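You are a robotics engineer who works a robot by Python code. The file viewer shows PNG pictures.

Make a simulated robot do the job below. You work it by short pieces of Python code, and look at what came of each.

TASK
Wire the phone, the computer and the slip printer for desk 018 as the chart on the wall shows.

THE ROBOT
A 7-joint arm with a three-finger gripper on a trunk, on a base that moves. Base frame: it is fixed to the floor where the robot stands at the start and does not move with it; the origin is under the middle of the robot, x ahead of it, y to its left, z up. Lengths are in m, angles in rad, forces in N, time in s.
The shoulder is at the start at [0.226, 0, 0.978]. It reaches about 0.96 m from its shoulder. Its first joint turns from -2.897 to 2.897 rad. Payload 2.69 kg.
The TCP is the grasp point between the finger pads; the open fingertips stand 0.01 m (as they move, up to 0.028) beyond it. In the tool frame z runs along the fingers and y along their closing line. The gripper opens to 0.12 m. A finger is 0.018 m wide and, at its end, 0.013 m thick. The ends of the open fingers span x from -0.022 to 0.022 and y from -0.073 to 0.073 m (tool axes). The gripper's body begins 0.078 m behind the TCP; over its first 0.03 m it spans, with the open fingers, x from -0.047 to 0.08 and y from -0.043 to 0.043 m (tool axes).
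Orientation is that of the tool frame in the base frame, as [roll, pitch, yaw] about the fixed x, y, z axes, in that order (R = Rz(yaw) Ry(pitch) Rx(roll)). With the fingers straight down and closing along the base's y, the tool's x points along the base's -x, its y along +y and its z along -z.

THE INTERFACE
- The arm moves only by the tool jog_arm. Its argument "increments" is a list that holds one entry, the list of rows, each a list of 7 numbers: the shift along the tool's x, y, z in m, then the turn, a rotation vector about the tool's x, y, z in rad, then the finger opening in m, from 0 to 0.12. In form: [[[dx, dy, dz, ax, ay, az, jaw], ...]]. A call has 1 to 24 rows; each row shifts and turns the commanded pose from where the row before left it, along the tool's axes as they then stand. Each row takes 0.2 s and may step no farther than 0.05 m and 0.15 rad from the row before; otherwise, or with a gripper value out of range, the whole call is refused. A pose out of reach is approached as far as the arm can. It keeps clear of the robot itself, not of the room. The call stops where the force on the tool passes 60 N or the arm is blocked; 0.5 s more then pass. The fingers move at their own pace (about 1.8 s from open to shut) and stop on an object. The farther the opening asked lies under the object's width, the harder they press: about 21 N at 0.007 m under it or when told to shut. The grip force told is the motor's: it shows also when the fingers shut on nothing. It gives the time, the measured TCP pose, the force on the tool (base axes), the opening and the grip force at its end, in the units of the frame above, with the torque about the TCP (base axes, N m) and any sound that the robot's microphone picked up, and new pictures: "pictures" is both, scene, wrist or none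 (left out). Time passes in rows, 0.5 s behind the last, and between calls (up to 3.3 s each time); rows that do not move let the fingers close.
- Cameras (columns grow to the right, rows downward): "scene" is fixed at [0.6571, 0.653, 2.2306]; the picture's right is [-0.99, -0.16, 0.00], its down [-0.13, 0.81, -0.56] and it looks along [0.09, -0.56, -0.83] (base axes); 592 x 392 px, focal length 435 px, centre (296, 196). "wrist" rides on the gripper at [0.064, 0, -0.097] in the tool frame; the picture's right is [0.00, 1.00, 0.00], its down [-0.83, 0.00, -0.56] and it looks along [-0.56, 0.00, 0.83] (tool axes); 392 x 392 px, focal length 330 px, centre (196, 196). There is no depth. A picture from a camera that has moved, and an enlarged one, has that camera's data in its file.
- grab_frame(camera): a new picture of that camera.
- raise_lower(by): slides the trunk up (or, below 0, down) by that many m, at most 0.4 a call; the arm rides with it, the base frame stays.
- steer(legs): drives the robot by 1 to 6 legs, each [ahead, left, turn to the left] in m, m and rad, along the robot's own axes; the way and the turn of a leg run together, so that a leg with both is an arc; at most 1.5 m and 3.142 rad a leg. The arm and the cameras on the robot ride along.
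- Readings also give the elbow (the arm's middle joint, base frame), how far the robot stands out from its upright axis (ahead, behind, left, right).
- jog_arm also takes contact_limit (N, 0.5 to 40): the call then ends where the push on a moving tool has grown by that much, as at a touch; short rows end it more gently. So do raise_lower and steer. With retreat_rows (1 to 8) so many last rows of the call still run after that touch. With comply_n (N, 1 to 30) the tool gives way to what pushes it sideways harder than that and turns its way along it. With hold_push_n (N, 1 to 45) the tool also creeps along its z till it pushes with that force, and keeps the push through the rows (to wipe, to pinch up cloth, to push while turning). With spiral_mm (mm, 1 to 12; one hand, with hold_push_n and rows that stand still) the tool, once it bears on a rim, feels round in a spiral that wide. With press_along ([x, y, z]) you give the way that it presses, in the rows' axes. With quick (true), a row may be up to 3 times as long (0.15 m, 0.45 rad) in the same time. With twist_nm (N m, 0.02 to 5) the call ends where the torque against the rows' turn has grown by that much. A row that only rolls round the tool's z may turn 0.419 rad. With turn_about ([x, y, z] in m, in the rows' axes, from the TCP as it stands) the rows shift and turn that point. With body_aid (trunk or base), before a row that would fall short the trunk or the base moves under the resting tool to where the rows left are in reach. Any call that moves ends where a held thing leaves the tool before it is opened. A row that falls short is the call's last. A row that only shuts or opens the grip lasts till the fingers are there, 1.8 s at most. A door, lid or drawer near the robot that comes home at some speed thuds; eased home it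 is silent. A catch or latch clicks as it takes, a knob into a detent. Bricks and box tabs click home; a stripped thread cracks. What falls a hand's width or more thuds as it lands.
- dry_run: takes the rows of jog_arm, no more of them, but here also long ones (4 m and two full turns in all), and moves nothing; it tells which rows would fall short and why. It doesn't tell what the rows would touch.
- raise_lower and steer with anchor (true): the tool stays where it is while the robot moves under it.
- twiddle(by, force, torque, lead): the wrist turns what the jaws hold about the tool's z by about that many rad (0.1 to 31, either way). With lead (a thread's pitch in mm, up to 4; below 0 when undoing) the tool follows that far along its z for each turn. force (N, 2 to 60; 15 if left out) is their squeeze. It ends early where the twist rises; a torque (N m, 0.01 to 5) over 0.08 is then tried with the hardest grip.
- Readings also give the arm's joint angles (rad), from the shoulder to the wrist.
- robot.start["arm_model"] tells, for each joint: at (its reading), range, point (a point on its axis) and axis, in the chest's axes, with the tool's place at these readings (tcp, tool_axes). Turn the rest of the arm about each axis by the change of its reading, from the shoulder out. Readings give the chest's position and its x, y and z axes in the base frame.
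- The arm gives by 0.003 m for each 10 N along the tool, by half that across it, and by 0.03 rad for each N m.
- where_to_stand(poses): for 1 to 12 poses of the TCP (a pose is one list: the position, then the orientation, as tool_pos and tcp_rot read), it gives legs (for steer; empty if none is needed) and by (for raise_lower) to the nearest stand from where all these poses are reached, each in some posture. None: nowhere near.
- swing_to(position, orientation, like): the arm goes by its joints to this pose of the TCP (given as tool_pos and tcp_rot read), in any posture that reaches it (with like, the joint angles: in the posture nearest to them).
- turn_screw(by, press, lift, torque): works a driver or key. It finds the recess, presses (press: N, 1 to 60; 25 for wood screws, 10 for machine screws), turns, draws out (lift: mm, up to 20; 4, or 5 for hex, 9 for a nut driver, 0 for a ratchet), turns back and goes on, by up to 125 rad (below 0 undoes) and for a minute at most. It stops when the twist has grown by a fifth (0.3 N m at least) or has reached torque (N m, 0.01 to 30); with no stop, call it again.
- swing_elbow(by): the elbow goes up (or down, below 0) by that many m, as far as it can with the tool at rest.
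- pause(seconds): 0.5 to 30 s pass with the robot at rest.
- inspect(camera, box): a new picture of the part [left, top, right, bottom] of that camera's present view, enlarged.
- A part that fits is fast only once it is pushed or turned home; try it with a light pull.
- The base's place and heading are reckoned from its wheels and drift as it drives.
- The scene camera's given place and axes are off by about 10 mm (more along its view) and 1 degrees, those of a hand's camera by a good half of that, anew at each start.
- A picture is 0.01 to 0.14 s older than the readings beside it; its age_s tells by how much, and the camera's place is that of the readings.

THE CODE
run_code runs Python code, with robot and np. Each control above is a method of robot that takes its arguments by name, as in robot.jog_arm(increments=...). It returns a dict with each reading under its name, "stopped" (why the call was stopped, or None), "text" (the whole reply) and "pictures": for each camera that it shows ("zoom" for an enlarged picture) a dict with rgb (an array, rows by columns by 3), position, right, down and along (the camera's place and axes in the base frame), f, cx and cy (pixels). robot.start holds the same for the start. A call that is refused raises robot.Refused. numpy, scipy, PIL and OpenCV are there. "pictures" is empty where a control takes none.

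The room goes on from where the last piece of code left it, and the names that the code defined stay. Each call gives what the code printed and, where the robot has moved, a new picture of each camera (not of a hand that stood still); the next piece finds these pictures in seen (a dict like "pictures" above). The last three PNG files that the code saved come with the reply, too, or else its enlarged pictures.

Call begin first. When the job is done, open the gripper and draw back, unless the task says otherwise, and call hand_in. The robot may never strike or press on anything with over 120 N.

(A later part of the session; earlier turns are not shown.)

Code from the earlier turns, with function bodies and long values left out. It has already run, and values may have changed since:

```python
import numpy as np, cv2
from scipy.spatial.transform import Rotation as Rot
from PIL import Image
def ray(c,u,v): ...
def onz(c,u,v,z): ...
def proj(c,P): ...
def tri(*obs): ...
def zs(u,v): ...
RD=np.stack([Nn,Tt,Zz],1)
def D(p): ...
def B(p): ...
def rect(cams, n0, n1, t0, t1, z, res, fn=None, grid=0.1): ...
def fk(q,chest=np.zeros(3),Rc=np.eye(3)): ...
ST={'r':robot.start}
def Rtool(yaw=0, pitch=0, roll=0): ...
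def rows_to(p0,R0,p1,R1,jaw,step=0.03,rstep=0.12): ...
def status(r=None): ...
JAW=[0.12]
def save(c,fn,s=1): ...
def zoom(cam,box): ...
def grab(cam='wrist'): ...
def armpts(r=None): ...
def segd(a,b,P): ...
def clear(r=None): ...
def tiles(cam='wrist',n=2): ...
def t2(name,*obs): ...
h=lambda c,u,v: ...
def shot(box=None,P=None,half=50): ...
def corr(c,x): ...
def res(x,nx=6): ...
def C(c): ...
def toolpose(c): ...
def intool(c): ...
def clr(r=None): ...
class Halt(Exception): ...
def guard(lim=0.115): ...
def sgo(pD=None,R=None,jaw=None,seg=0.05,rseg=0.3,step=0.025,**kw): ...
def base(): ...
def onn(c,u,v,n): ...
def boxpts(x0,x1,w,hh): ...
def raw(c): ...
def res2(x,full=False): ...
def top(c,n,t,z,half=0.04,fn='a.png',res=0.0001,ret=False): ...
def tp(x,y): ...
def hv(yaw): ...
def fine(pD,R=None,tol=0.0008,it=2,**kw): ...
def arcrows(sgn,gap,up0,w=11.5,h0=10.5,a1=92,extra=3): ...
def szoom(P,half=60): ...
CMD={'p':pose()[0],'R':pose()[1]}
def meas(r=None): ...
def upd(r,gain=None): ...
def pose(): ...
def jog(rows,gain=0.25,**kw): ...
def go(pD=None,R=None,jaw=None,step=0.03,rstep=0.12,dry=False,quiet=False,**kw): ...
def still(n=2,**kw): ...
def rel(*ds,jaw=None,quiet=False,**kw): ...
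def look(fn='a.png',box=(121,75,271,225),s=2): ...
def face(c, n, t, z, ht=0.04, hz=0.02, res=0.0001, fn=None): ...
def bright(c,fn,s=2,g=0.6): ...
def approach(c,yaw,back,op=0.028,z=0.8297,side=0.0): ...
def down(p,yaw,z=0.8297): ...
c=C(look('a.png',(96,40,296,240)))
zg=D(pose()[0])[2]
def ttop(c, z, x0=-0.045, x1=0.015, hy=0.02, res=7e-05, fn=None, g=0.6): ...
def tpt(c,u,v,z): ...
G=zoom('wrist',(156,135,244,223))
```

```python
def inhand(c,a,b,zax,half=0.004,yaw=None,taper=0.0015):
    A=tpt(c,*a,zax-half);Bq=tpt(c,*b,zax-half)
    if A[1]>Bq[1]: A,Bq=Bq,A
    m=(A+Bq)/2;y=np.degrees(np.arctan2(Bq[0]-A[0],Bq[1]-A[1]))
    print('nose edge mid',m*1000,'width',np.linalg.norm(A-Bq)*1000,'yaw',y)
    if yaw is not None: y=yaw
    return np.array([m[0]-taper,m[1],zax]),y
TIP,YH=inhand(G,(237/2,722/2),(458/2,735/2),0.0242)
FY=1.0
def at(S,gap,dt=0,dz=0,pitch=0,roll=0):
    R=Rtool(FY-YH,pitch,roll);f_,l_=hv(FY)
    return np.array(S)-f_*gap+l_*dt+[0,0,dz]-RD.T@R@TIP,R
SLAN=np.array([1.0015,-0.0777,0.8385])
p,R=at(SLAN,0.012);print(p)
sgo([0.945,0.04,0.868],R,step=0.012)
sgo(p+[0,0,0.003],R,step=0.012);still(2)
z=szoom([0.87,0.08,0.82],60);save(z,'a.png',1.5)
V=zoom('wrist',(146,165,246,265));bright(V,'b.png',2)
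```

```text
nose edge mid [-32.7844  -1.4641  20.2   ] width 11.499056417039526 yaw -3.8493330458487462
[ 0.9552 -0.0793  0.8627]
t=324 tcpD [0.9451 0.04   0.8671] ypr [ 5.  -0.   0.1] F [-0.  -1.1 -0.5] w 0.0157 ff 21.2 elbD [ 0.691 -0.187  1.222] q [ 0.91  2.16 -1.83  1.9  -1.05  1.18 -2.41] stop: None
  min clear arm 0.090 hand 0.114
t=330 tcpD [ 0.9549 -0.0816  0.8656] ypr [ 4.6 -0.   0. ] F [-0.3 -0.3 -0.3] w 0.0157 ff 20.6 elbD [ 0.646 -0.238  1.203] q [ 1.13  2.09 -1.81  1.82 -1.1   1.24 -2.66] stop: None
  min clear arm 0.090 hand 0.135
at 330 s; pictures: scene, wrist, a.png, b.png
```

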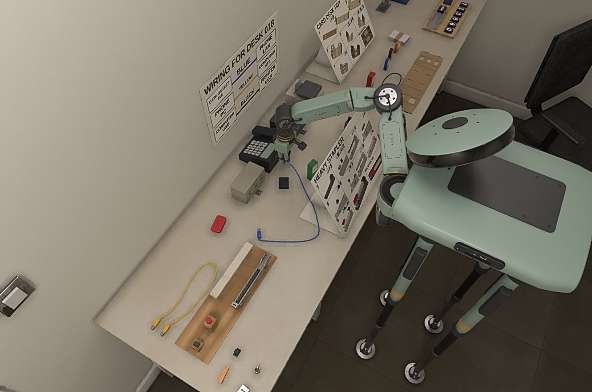

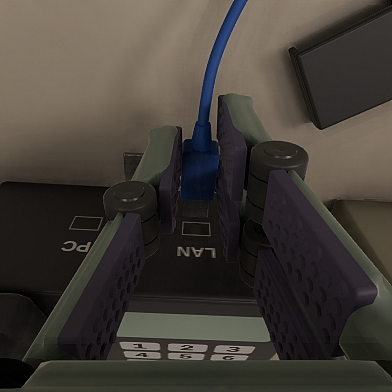

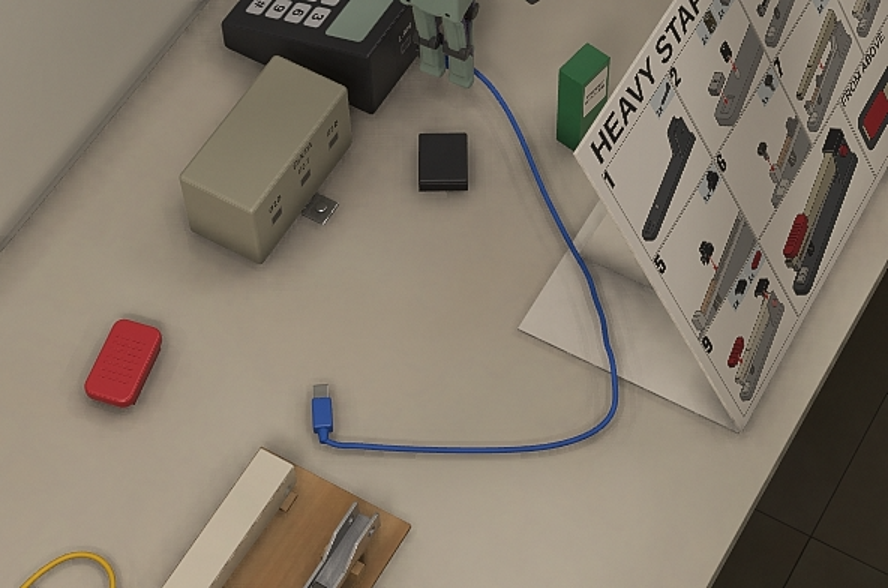

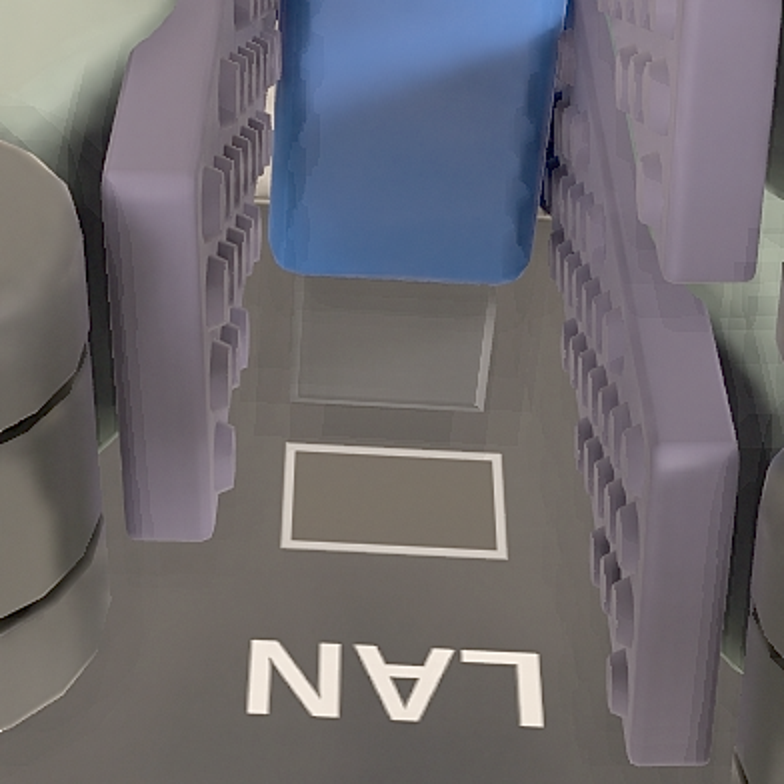

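```python
def offs(V,corners,S):
    # socket outer corners in zoom px -> offsets (mm) of the socket from the plug's tip: ahead, left, up
    c=C(V);cs=np.array(corners,float)
    d1=cs[2]-cs[0];d2=cs[3]-cs[1];s_=np.linalg.solve(np.stack([d1,-d2],1),cs[1]-cs[0]);uv=cs[0]+s_[0]*d1
    p,R=toolpose(V);tip=D(p+R@TIP);f_,l_=hv(FY)
    P=np.array([onn(c,*q,S[0]) for q in cs]);print('outer size',np.linalg.norm(P[0]-P[1])*1000,np.linalg.norm(P[2]-P[3])*1000,np.linalg.norm(P[1]-P[2])*1000,'dz of ends',(P[1]-P[0])[2]*1000,(P[2]-P[3])[2]*1000)
    for nm,Q in (('by n',onn(c,*uv,S[0])),('by z',D(onz(c,*uv,S[2])))):
        d=Q-tip;print(nm,Q,'ahead %.1f left %.1f up %.1f'%(d@f_*1000,d@l_*1000,d[2]*1000))
    print('tool by camera',D(p),'by reading',D(ST['r']['tool_pos']),'cmd',D(CMD['p']))
offs(V,np.array([(286,443),(501,454),(508,559),(281,547)])/2,SLAN)
```

```text
outer size 14.382134854753296 14.40971976985651 10.642619415274996 dz of ends -0.33231618425011433 -0.23510109125535195
by n [ 1.0015 -0.0772  0.8372] ahead 12.9 left 1.5 up -4.9
by z [ 1.0004 -0.0773  0.8385] ahead 11.8 left 1.4 up -3.6
tool by camera [ 0.9544 -0.0801  0.8663] by reading [ 0.9549 -0.0811  0.8658] cmd [ 0.9551 -0.0799  0.8657]
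at 330 s; pictures: none, as the robot has not moved
```

```python
def mv(a=0,l=0,u=0,n=1,**kw):
    # ahead/left/up in mm along the socket's axes
    f_,l_=hv(FY);d=pose()[1].T@B(f_*a+l_*l+np.array([0,0,u]))
    return rel(*[tuple(d/n)]*n,**kw)
mv(9,1.4,-4.0,n=4);clear()
V=zoom('wrist',(161,185,231,255));bright(V,'b.png',2)
```

```text
t=331 tcpD [ 0.9641 -0.0788  0.863 ] ypr [ 4.6 -0.  -0. ] F [0.2 1.1 0.3] w 0.0157 ff 20.2 elbD [ 0.655 -0.252  1.166] q [ 1.12  1.98 -1.73  1.78 -1.2   1.34 -2.62] stop: None
axis-to-sign: upper 0.146 fore 0.073 hand 0.202 cam 0.153
at 331 s; pictures: scene, wrist, b.png
```

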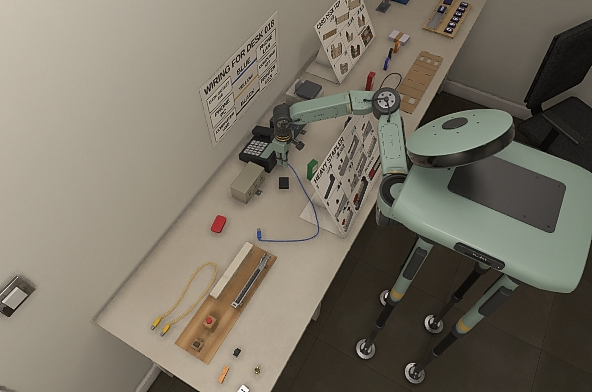

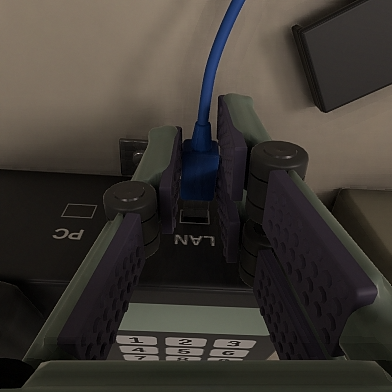

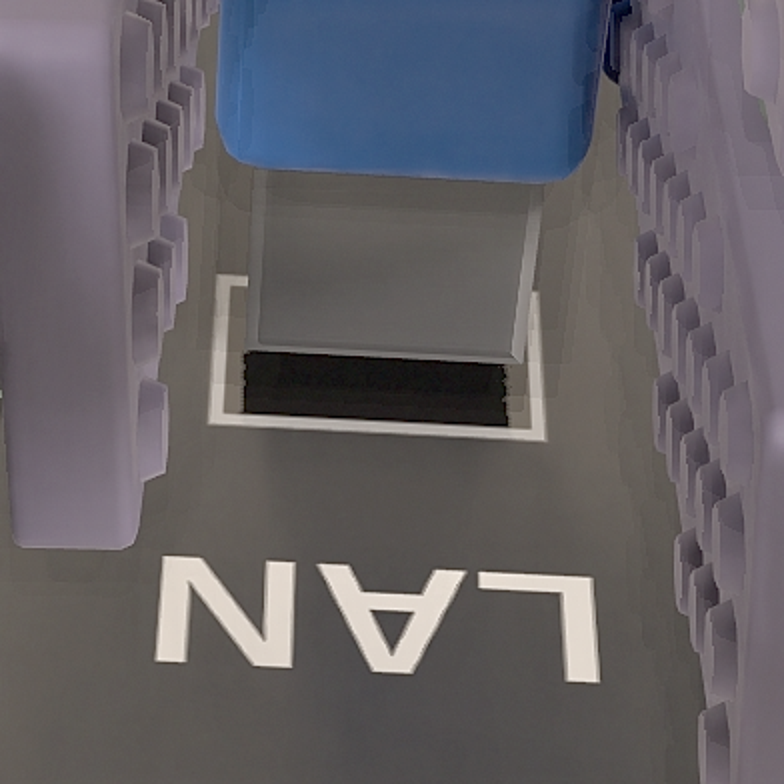

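```python
offs(V,np.array([(217,274),(539,291),(547,441),(208,423)])/2,SLAN)
r=mv(8,0,0,n=8,contact_limit=5.0);clear();print(r['text'].split('\n')[-1], r['wrist_torque'])
V=zoom('wrist',(161,165,231,235));bright(V,'b.png',2)
```

```text
outer size 14.402428430829577 14.349992351117184 10.66484576320511 dz of ends -0.41023077018775833 -0.33609545540713714
by n [ 1.0015 -0.0773  0.8377] ahead 3.2 left 0.1 up -2.1
by z [ 1.0009 -0.0773  0.8385] ahead 2.6 left 0.0 up -1.3
tool by camera [ 0.964  -0.0786  0.8641] by reading [ 0.9641 -0.0788  0.863 ] cmd [ 0.9641 -0.0785  0.862 ]
t=334 tcpD [ 0.9697 -0.0799  0.8631] ypr [ 4.5 -0.2 -0.1] F [-0.4 -0.7  1.5] w 0.015 ff 20.9 elbD [ 0.663 -0.261  1.135] q [ 1.12  1.87 -1.65  1.76 -1.29  1.45 -2.59] stop: stopped in row 8: the force on the tool changed by as much as was asked; the commanded pose now lies on the row's line, as far along as the tool got
axis-to-sign: upper 0.121 fore 0.053 hand 0.208 cam 0.159
stopped in row 8: the force on the tool changed by as much as was asked; the commanded pose now lies on the row's line, as far along as the tool got [0.0, 0.0, -0.01]
at 334 s; pictures: scene, wrist, b.png
```

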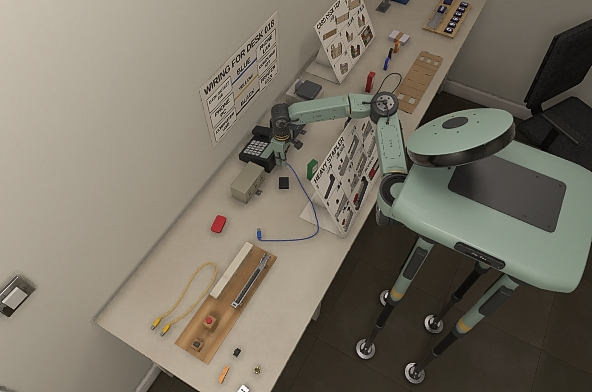

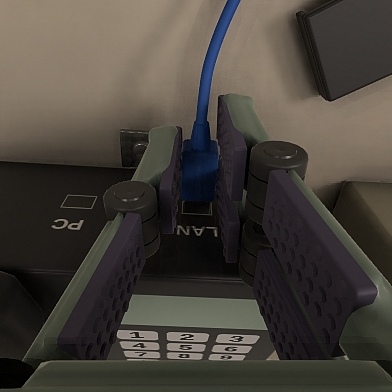

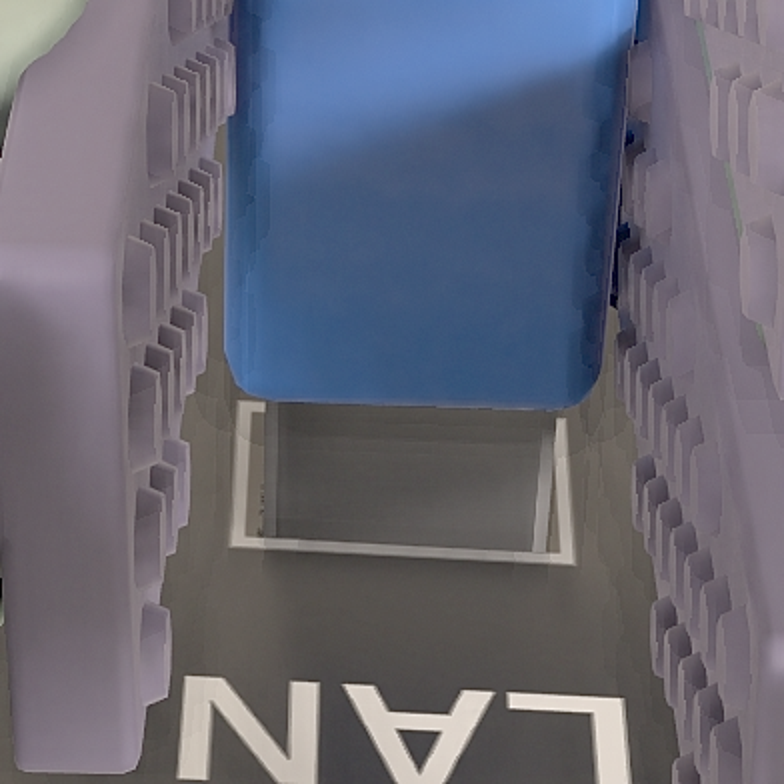

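```python
r=upd(robot.swing_elbow(by=0.12));status();clear()
r=mv(5,0,-0.3,n=3,contact_limit=12.0);clear();print(r['text'].split('\n')[-1], r['wrist_torque'])
V=zoom('wrist',(156,155,236,235));bright(V,'b.png',2)
```

```text
t=335 tcpD [ 0.9695 -0.0799  0.863 ] ypr [ 4.5 -0.2 -0. ] F [-1.5 -0.   0.4] w 0.015 ff 21.0 elbD [ 0.658 -0.219  1.218] q [ 1.05  2.15 -1.92  1.76 -1.01  1.18 -2.72] stop: None
axis-to-sign: upper 0.180 fore 0.103 hand 0.208 cam 0.158
t=336 tcpD [ 0.9719 -0.0781  0.8621] ypr [ 4.5 -0.7 -0.2] F [-7.9 -2.2  0.5] w 0.015 ff 21.2 elbD [ 0.662 -0.229  1.202] q [ 1.06  2.09 -1.86  1.74 -1.08  1.25 -2.68] stop: None
axis-to-sign: upper 0.165 fore 0.095 hand 0.213 cam 0.162
chest axes: [[0.9438, -0.3306, 0.0006], [0.3306, 0.9438, 0.0002], [-0.0006, 0.0, 1.0]] [-0.01, 0.16, -0.02]
at 336 s; pictures: scene, wrist, b.png
```

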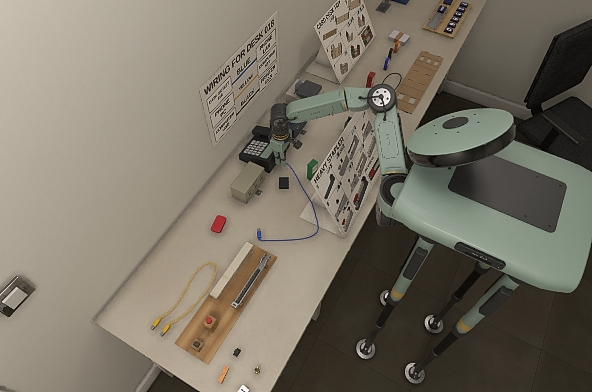

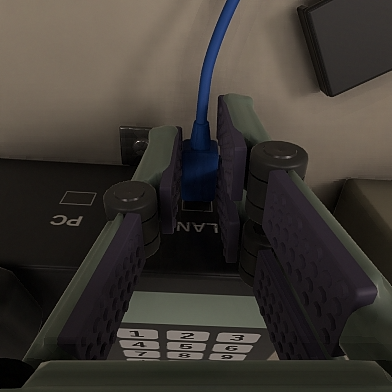

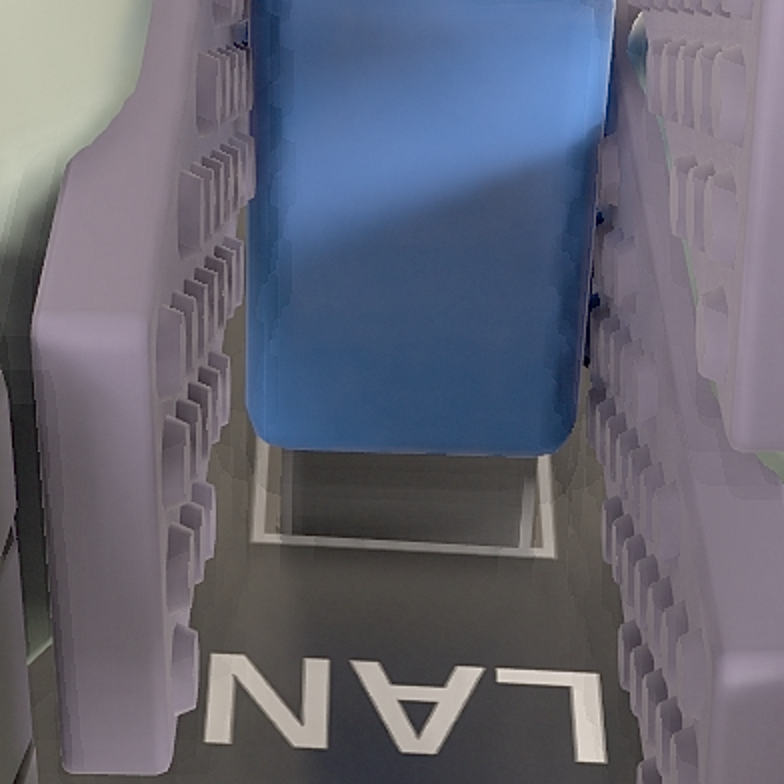

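```python
def snd(r): 
    s_=[l for l in r['text'].split('\n') if any(k in l.lower() for k in ('sound','click','hear','thud','microphone'))]
    if s_: print('SOUND',s_)
r=mv(5,0,0,n=3,contact_limit=14.0);clear();snd(r);print(r['wrist_torque'])
V=zoom('wrist',(156,155,236,235));bright(V,'b.png',2)
```

```text
t=337 tcpD [ 0.974  -0.0796  0.8623] ypr [ 4.4 -1.  -0.1] F [-14.   -2.2   1.4] w 0.015 ff 21.2 elbD [ 0.667 -0.24   1.179] q [ 1.07  2.02 -1.8   1.73 -1.14  1.32 -2.66] stop: None
axis-to-sign: upper 0.148 fore 0.084 hand 0.217 cam 0.165
[0.04, 0.24, -0.05]
at 337 s; pictures: scene, wrist, b.png
```

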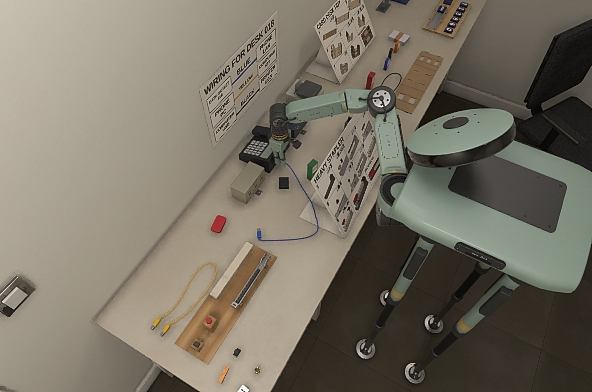

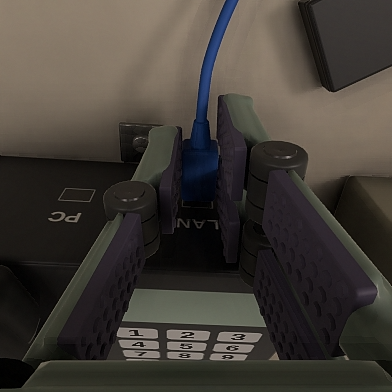

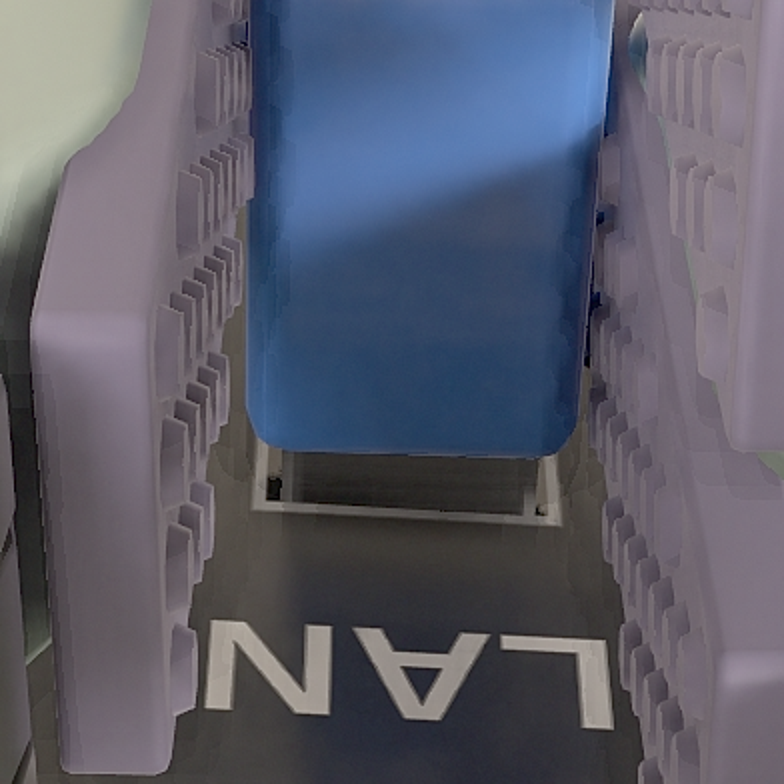

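```python
def push(a,n=2,u=0,l=0,pit=0,lim=14.0):
    f_,l_=hv(FY);d=pose()[1].T@B(f_*a+l_*l+np.array([0,0,u]))
    r=rel(*[tuple(d/n)+(0,-pit/n,0)]*n,contact_limit=lim,turn_about=[float(x) for x in TIP]);clear();snd(r);print('torque',r['wrist_torque']);return r
print(RD.T@Rtool(0,0)@Rot.from_rotvec([0,-0.1,0]).as_matrix()@[-1,0,0])
r=upd(robot.swing_elbow(by=0.12));status();clear()
```

```text
[ 0.995  -0.      0.0998]
t=338 tcpD [ 0.9764 -0.0797  0.8609] ypr [ 4.4 -1.  -0. ] F [-11.   -3.5  -0.4] w 0.015 ff 20.6 elbD [ 0.665 -0.217  1.212] q [ 1.03  2.13 -1.92  1.72 -1.03  1.21 -2.71] stop: None
axis-to-sign: upper 0.170 fore 0.101 hand 0.217 cam 0.166
at 338 s; pictures: scene, wrist
```

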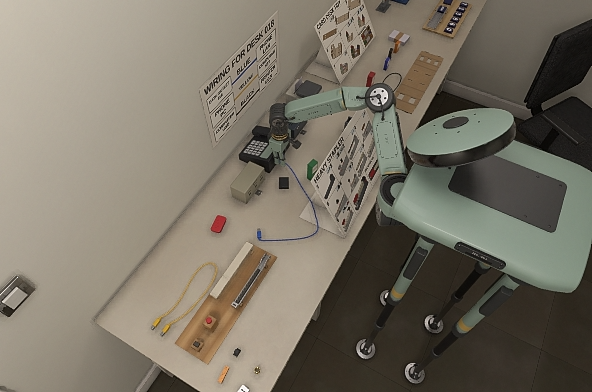

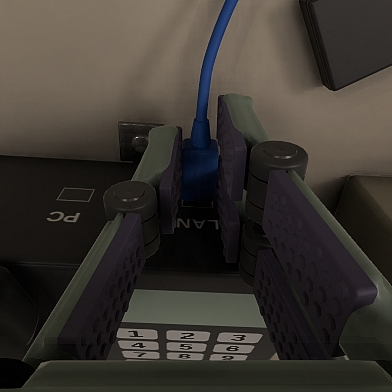

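```python
r=push(4,n=3,l=-0.6,pit=0.8)
V=zoom('wrist',(156,155,236,235));bright(V,'b.png',2)
```

```text
t=338 tcpD [ 0.9786 -0.0791  0.86  ] ypr [ 4.5 -0.1  0. ] F [-8.9  0.1 -2.5] w 0.015 ff 20.7 elbD [ 0.665 -0.229  1.193] q [ 1.05  2.07 -1.85  1.72 -1.09  1.26 -2.68] stop: None
axis-to-sign: upper 0.158 fore 0.091 hand 0.217 cam 0.167
SOUND ['heard: snap']
torque [0.07, 0.22, -0.01]
at 339 s; pictures: scene, wrist, b.png
```

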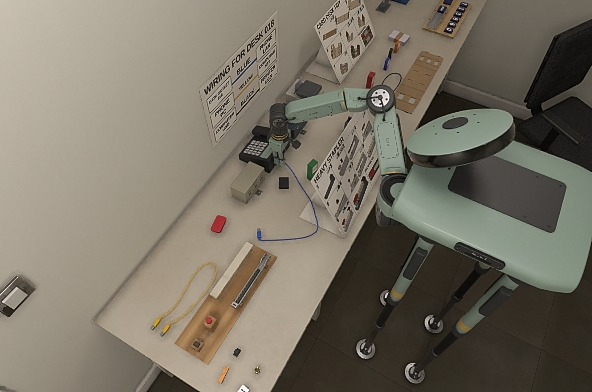

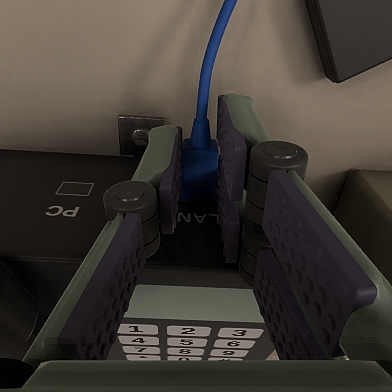

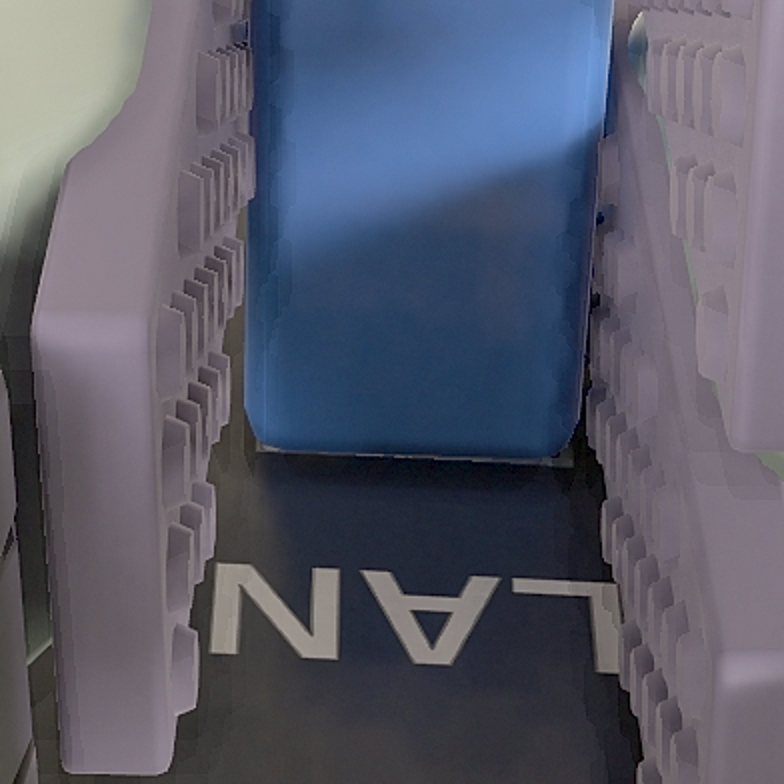

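```python
r=push(2,n=1,u=-0.4)
V=zoom('wrist',(156,155,236,235));bright(V,'a.png',1.5)
r=upd(robot.swing_elbow(by=0.12))
r=rel((3,0,0),(3,0,0));still(3);status();clear()
V=zoom('wrist',(156,155,236,235));bright(V,'b.png',1.5)
```

```text
t=339 tcpD [ 0.9789 -0.079   0.8599] ypr [ 4.4 -0.5  0.1] F [-17.   -0.5   1.3] w 0.015 ff 21.1 elbD [ 0.666 -0.234  1.187] q [ 1.05  2.04 -1.83  1.72 -1.12  1.28 -2.67] stop: None
axis-to-sign: upper 0.153 fore 0.089 hand 0.218 cam 0.168
torque [0.06, 0.3, -0.04]
t=340 tcpD [ 0.9792 -0.0796  0.8589] ypr [4.4 0.2 0. ] F [-2.9  1.9 -2.3] w 0.015 ff 20.8 elbD [ 0.666 -0.219  1.212] q [ 1.03  2.13 -1.92  1.73 -1.03  1.18 -2.71] stop: None
t=341 tcpD [ 0.9792 -0.0796  0.8589] ypr [4.5 0.3 0.1] F [-3.3  2.4 -2.5] w 0.015 ff 21.0 elbD [ 0.666 -0.219  1.212] q [ 1.03  2.13 -1.92  1.73 -1.03  1.18 -2.71] stop: None
axis-to-sign: upper 0.171 fore 0.101 hand 0.216 cam 0.168
at 341 s; pictures: scene, wrist, a.png, b.png
```

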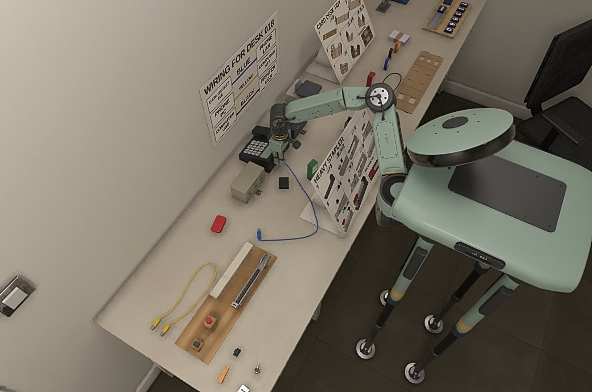

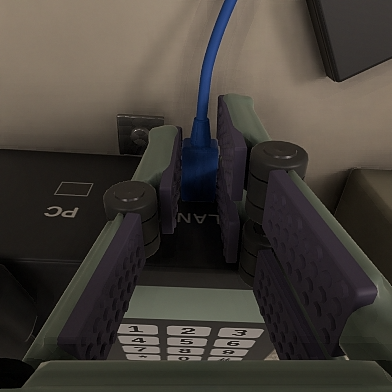

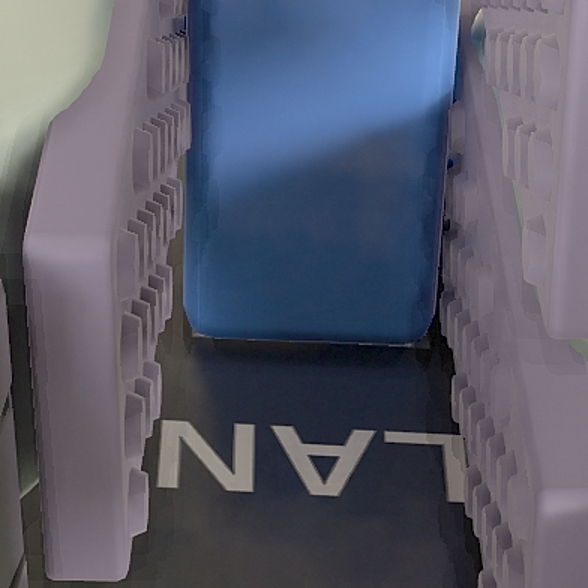

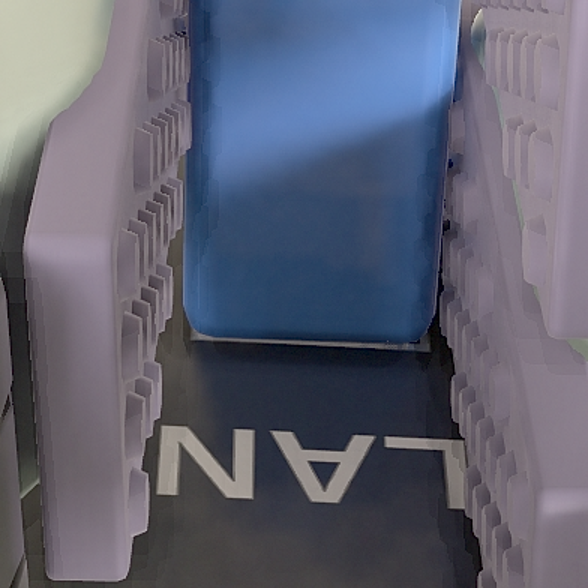

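```python
r=rel((2.2,0.4,0.3));r=still(3);status();snd(r)
V=zoom('wrist',(156,155,236,235));bright(V,'a.png',1.5)
r=rel((-1,0,0));snd(r)
r=rel((0,0,0),jaw=0.03);snd(r)
r=rel((3,0,-3),(3,0,-12),(3,0,-15));snd(r);guard()
V=zoom('wrist',(126,70,276,220));bright(V,'b.png',2)
```

```text
t=342 tcpD [ 0.9788 -0.0793  0.8588] ypr [4.5 0.7 0.1] F [ 4.6  0.1 -2.4] w 0.015 ff 21.4 elbD [ 0.665 -0.223  1.207] q [ 1.05  2.11 -1.89  1.74 -1.06  1.2  -2.7 ] stop: None
t=342 tcpD [ 0.9788 -0.0793  0.8589] ypr [4.5 0.7 0.1] F [ 4.8 -0.  -2.6] w 0.015 ff 20.8 elbD [ 0.665 -0.223  1.207] q [ 1.05  2.11 -1.89  1.74 -1.06  1.2  -2.7 ] stop: None
t=343 tcpD [ 0.9788 -0.0794  0.859 ] ypr [4.6 0.6 0. ] F [ 2.2  1.6 -4.5] w 0.015 ff 21.0 elbD [ 0.663 -0.228  1.201] q [ 1.06  2.09 -1.87  1.74 -1.09  1.22 -2.68] stop: None
t=344 tcpD [ 0.9789 -0.0793  0.859 ] ypr [4.6 0.5 0.1] F [ 0.1  0.5 -0.2] w 0.0299 ff 0.0 elbD [ 0.663 -0.228  1.198] q [ 1.06  2.08 -1.87  1.74 -1.09  1.22 -2.68] stop: None
t=345 tcpD [ 0.9696 -0.0799  0.8908] ypr [4.6 0.6 0.1] F [-0.  -0.2  0.1] w 0.0299 ff 0.1 elbD [ 0.65  -0.246  1.188] q [ 1.12  2.04 -1.72  1.76 -1.14  1.34 -2.65] stop: None
at 346 s; pictures: scene, wrist, a.png, b.png
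```

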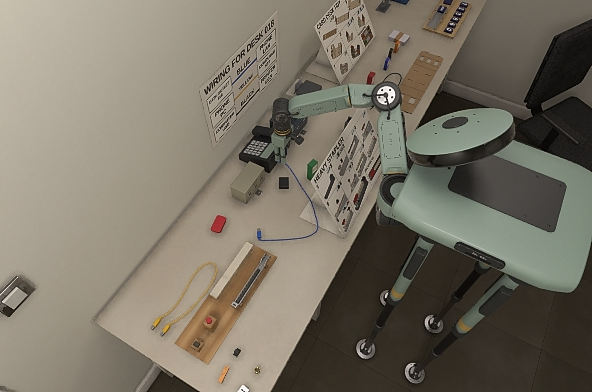

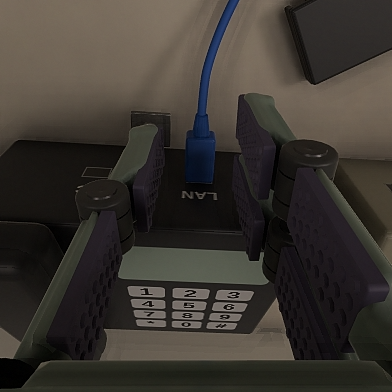

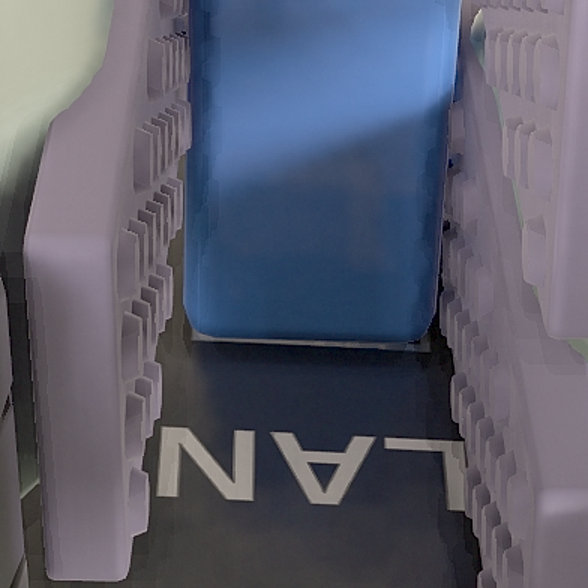

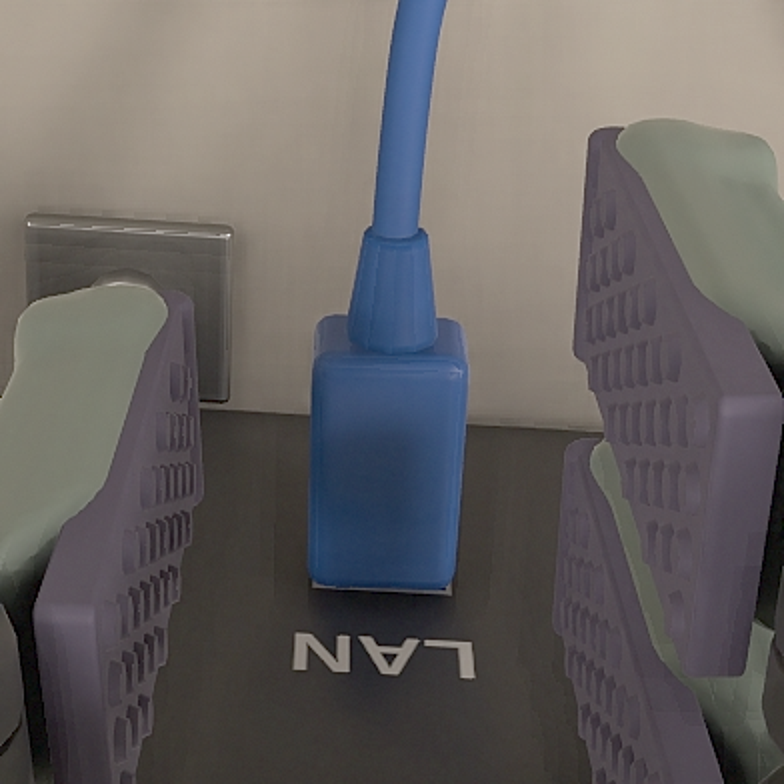

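```python
sgo([0.96,-0.06,0.95],Rtool(0))
sgo([0.93,0.12,0.97],Rtool(-20),jaw=0.07)
sgo([0.88,0.23,0.92],Rtool(-50));still(2)
c=C(shot(P=[0.88,0.235,0.81],half=75))
top(c,0.88,0.24,0.811,half=0.05,res=0.000125)
```

```text
t=347 tcpD [ 0.9604 -0.0605  0.9506] ypr [-0.   0.3 -0.3] F [-0.2 -0.4 -0.8] w 0.0299 ff 0.1 elbD [ 0.64  -0.23   1.218] q [ 1.13  2.12 -1.63  1.74 -1.04  1.43 -2.56] stop: None
  min clear arm 0.116 hand 0.117
t=352 tcpD [0.9298 0.1181 0.9686] ypr [-20.1   0.1   0.1] F [ 0.4 -0.3 -0.1] w 0.0699 ff 0.0 elbD [ 0.726 -0.178  1.189] q [ 0.82  2.01 -1.45  1.83 -1.12  1.57 -1.74] stop: None
  min clear arm 0.117 hand 0.096
t=357 tcpD [0.8801 0.2286 0.9217] ypr [-49.8  -0.1   0. ] F [0.4 0.3 0. ] w 0.0699 ff 0.1 elbD [ 0.761 -0.11   1.203] q [ 0.58  2.07 -1.58  1.92 -1.1   1.4  -0.96] stop: None
  min clear arm 0.118 hand 0.105
at 358 s; pictures: scene, wrist, a.png
```

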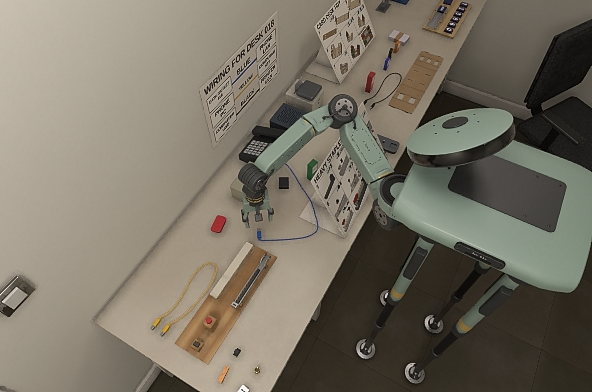

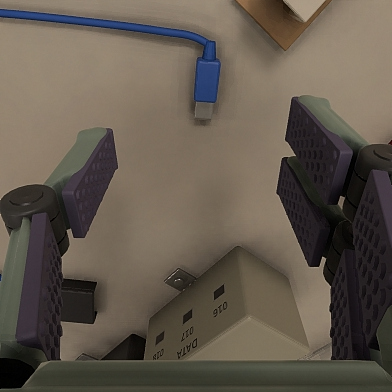

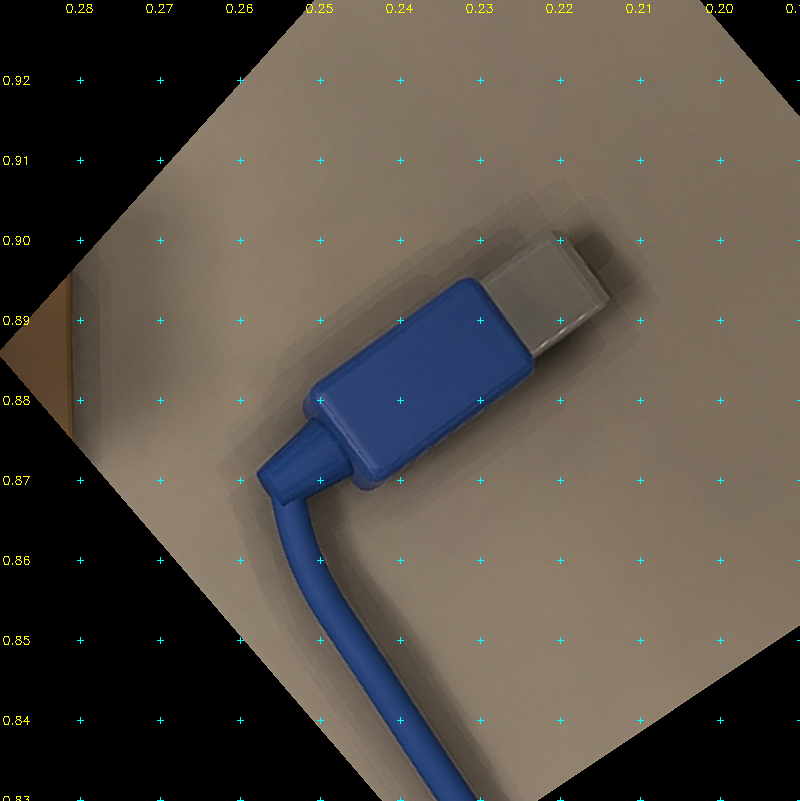

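```python
p=approach((0.8827,0.2372),-54,-0.005,op=0.025)
look('a.png',(96,20,296,220));
```

```text
t=360 tcpD [0.8857 0.2337 0.866 ] ypr [-53.7  -0.3  -0.1] F [0.4 0.5 0.1] w 0.0254 ff 0.0 elbD [ 0.762 -0.086  1.217] q [ 0.51  2.14 -1.79  1.94 -1.08  1.19 -0.91] stop: None
  min clear arm 0.065 hand 0.174
t=362 tcpD [0.885  0.2344 0.8428] ypr [-54.3   0.2  -0.2] F [ 0.   0.2 -0.6] w 0.0254 ff 0.1 elbD [ 0.761 -0.071  1.221] q [ 0.47  2.15 -1.88  1.95 -1.09  1.12 -0.9 ] stop: None
  min clear arm 0.095 hand 0.181
at 362 s; pictures: scene, wrist, a.png
```

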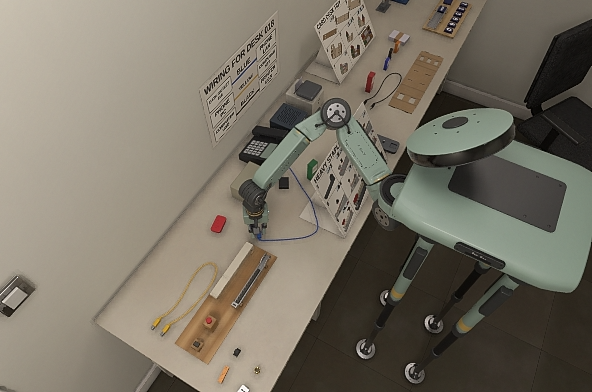

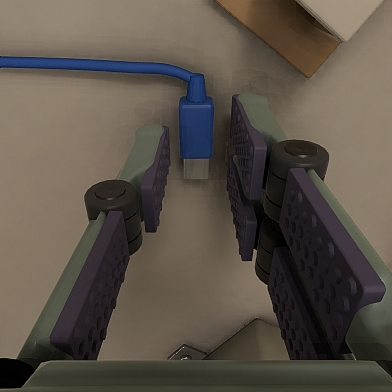

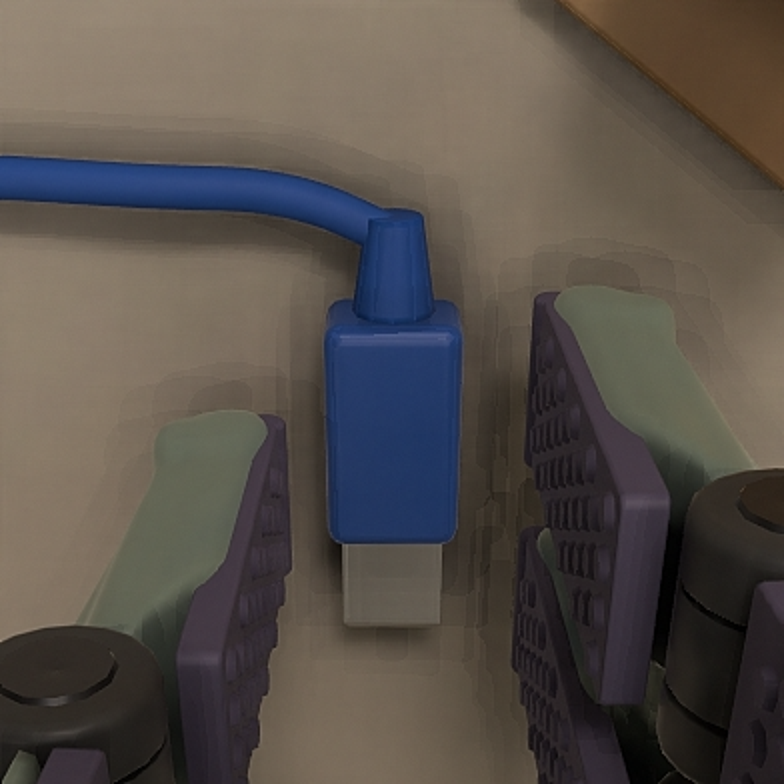

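```python
def sgo(pD=None,R=None,jaw=None,step=0.025,quiet=False,**kw):
    if jaw is not None and abs(jaw-JAW[0])>1e-6: rel((0,0,0),jaw=jaw,quiet=True)
    p0,R0=pose();p0=D(p0)
    p1=p0 if pD is None else np.array(pD,float);R1=R0 if R is None else R
    rv=Rot.from_matrix(R0.T@R1).as_rotvec();L=np.linalg.norm(p1-p0);A=np.linalg.norm(rv)
    N=int(max(1,np.ceil(L/step),np.ceil(A/0.12)));k=0;m=[9,9]
    while k<N:
        a,b=guard(0.125);m=np.minimum(m,[a,b])
        k=min(N,k+(2 if a<0.13 else 3 if a<0.17 else 6));s=k/N
        r=go(p0+(p1-p0)*s,R0@Rot.from_rotvec(rv*s).as_matrix(),step=step*1.3,rstep=0.14,quiet=True,**kw)
        m=np.minimum(m,clr())
        if r['stopped']: 
            if 'contact_limit' in kw: break
            raise Halt(r['stopped'])
        if 'out of reach' in r['text']: print('short:',[l for l in r['text'].split('\n') if 'reach' in l])
        snd(r)
    guard(0.125)
    if not quiet: status();print('  min clear arm %.3f hand %.3f'%tuple(m))
    return ST['r']
def guard(lim=0.115):
    a,b=clr()
    if a<lim and ST['r']['joint angles'][1]<2.10:
        upd(robot.swing_elbow(by=0.12),0.25);a,b=clr()
    if a<0.08 or b<0.065:
        status();clear();raise Halt('near the sign')
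    return a,b
sgo(p+[0,0,0.831],Rtool(-54),step=0.005,contact_limit=4.0)
rel((0,0,0),jaw=0.005);still(2);status();zg=D(pose()[0])[2]
sgo(p+[0,0,0.845],Rtool(-54),step=0.01)
sgo([0.95,0.135,0.845],Rtool(-12),step=0.015)
sgo([0.95,0.135,zg],Rtool(-12),step=0.005,contact_limit=4.0)
rel((0,0,0),jaw=0.026);still(1)
rel((8,0,-3),(7.5,0,-3));guard()
c=C(look('a.png',(96,40,296,240)))
top(c,0.94,0.135,0.811,half=0.035,fn='b.png');clear()
```

```text
t=365 tcpD [0.8876 0.2323 0.833 ] ypr [-54.    0.2   0. ] F [0.3 0.6 1.2] w 0.0254 ff 0.0 elbD [ 0.767 -0.069  1.221] q [ 0.46  2.15 -1.91  1.96 -1.1   1.09 -0.91] stop: None
  min clear arm 0.093 hand 0.179
t=366 tcpD [0.8877 0.2322 0.833 ] ypr [-54.    0.2   0. ] F [ 0.3  0.2 -0.9] w 0.0151 ff 20.7 elbD [ 0.767 -0.069  1.221] q [ 0.46  2.15 -1.91  1.96 -1.1   1.09 -0.91] stop: None
t=366 tcpD [0.8877 0.2322 0.833 ] ypr [-54.    0.2   0. ] F [-0.5 -0.9 -1. ] w 0.0151 ff 20.8 elbD [ 0.767 -0.069  1.221] q [ 0.46  2.15 -1.91  1.96 -1.1   1.09 -0.91] stop: None
t=367 tcpD [0.8854 0.2324 0.8446] ypr [-54.   -0.2   0.3] F [0.2 0.6 0.2] w 0.0151 ff 20.5 elbD [ 0.763 -0.081  1.222] q [ 0.48  2.15 -1.86  1.96 -1.09  1.12 -0.91] stop: None
  min clear arm 0.096 hand 0.179
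t=373 tcpD [0.9504 0.1359 0.8444] ypr [-12.1   0.3   0. ] F [-0.6  0.2  1. ] w 0.0151 ff 20.4 elbD [ 0.741 -0.125  1.222] q [ 0.65  2.16 -1.93  1.85 -1.05  1.12 -1.94] stop: None
  min clear arm 0.095 hand 0.159
t=375 tcpD [0.9499 0.1354 0.8328] ypr [-11.9  -0.2  -0.1] F [1.1 0.3 1. ] w 0.0151 ff 21.1 elbD [ 0.745 -0.121  1.221] q [ 0.63  2.15 -1.97  1.85 -1.05  1.1  -1.95] stop: None
  min clear arm 0.100 hand 0.160
t=376 tcpD [0.9498 0.1352 0.8328] ypr [-11.9  -0.2  -0. ] F [-0.1  0.5  0.8] w 0.0264 ff 0.1 elbD [ 0.745 -0.121  1.218] q [ 0.63  2.15 -1.96  1.85 -1.05  1.1  -1.95] stop: None
t=377 tcpD [0.9344 0.1373 0.8387] ypr [-11.9  -0.1  -0. ] F [0.  0.4 0.2] w 0.0264 ff 0.0 elbD [ 0.741 -0.132  1.214] q [ 0.67  2.13 -1.9   1.9  -1.09  1.13 -1.9 ] stop: None
axis-to-sign: upper 0.133 fore 0.107 hand 0.178 cam 0.151
at 377 s; pictures: scene, wrist, a.png, b.png
```

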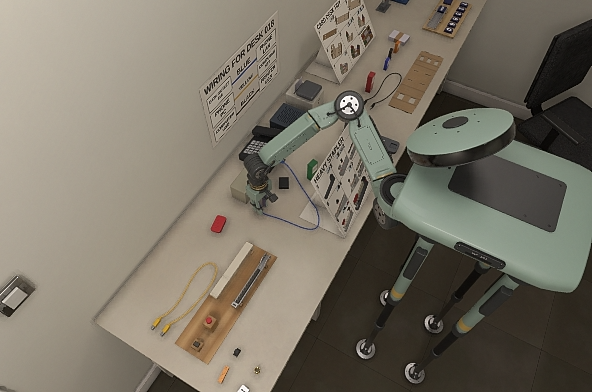

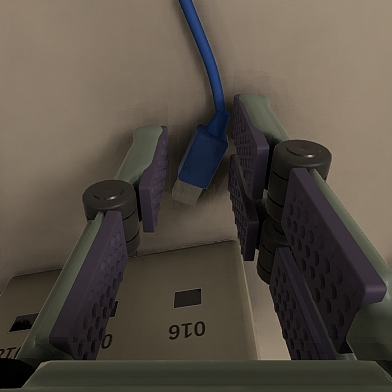

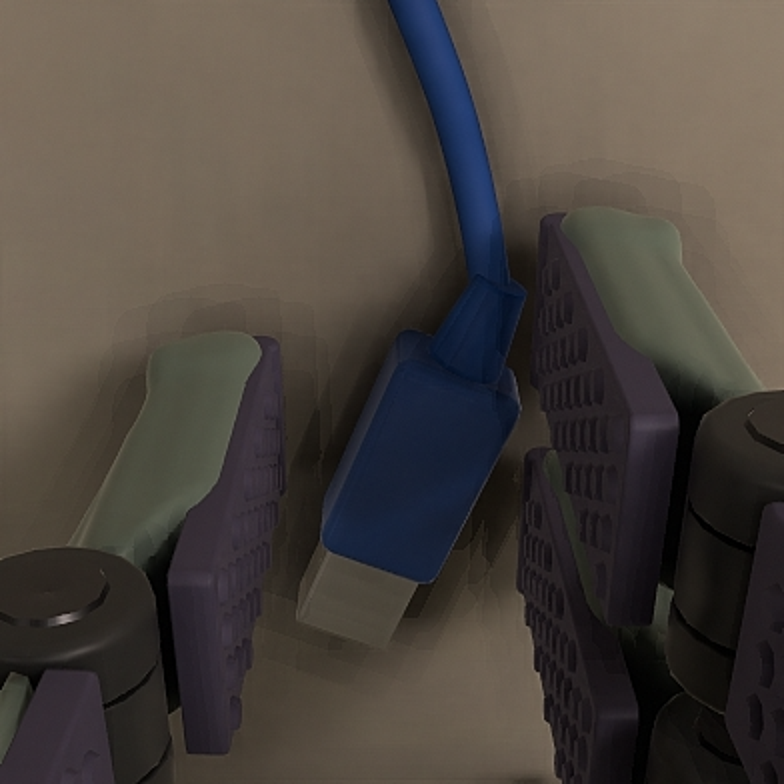

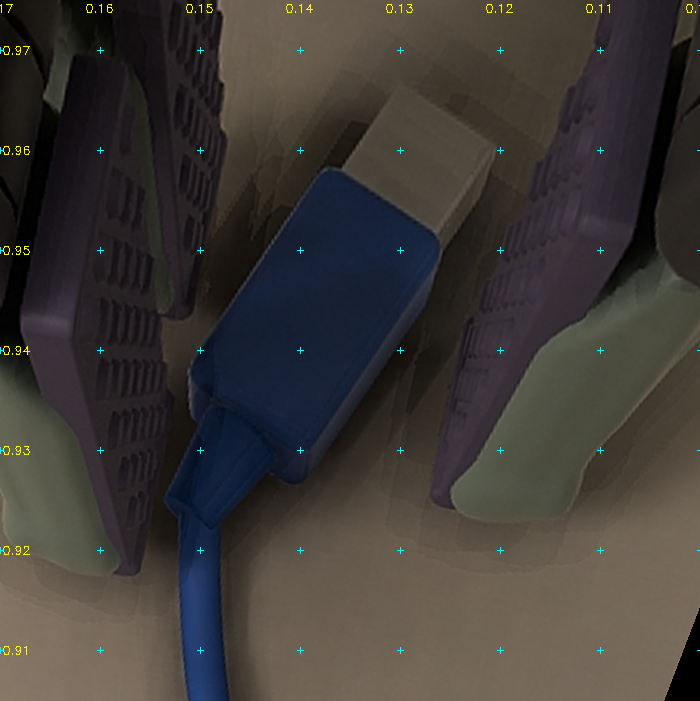

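```python
rel((0,0,-6),jaw=0.026)
p=np.array([0.9548,0.1312,0])-hv(-33)[0]*0.023
sgo(p+[0,0,0.845],Rtool(-33))
sgo(p+[0,0,0.836],Rtool(-33),step=0.005)
c=look('a.png',(116,80,276,240));ttop(c,D(pose()[0])[2]-0.811,fn='b.png');
```

```text
t=378 tcpD [0.9353 0.1375 0.8434] ypr [-11.9  -0.2  -0. ] F [ 0.1 -0.4 -0.2] w 0.0264 ff 0.1 elbD [ 0.74  -0.137  1.21 ] q [ 0.68  2.11 -1.87  1.9  -1.1   1.16 -1.89] stop: None
t=381 tcpD [0.9332 0.1438 0.8441] ypr [-32.8   0.1  -0.1] F [ 0.5 -0.1 -0.2] w 0.0264 ff 0.0 elbD [ 0.736 -0.128  1.218] q [ 0.66  2.15 -1.9   1.9  -1.07  1.12 -1.53] stop: None
  min clear arm 0.096 hand 0.148
t=382 tcpD [0.9372 0.142  0.8354] ypr [-33.3  -0.   -0.1] F [ 0.1 -0.3  0.2] w 0.0264 ff 0.0 elbD [ 0.744 -0.12   1.22 ] q [ 0.64  2.16 -1.94  1.89 -1.06  1.1  -1.53] stop: None
  min clear arm 0.101 hand 0.170
at 382 s; pictures: scene, wrist, a.png, b.png
```

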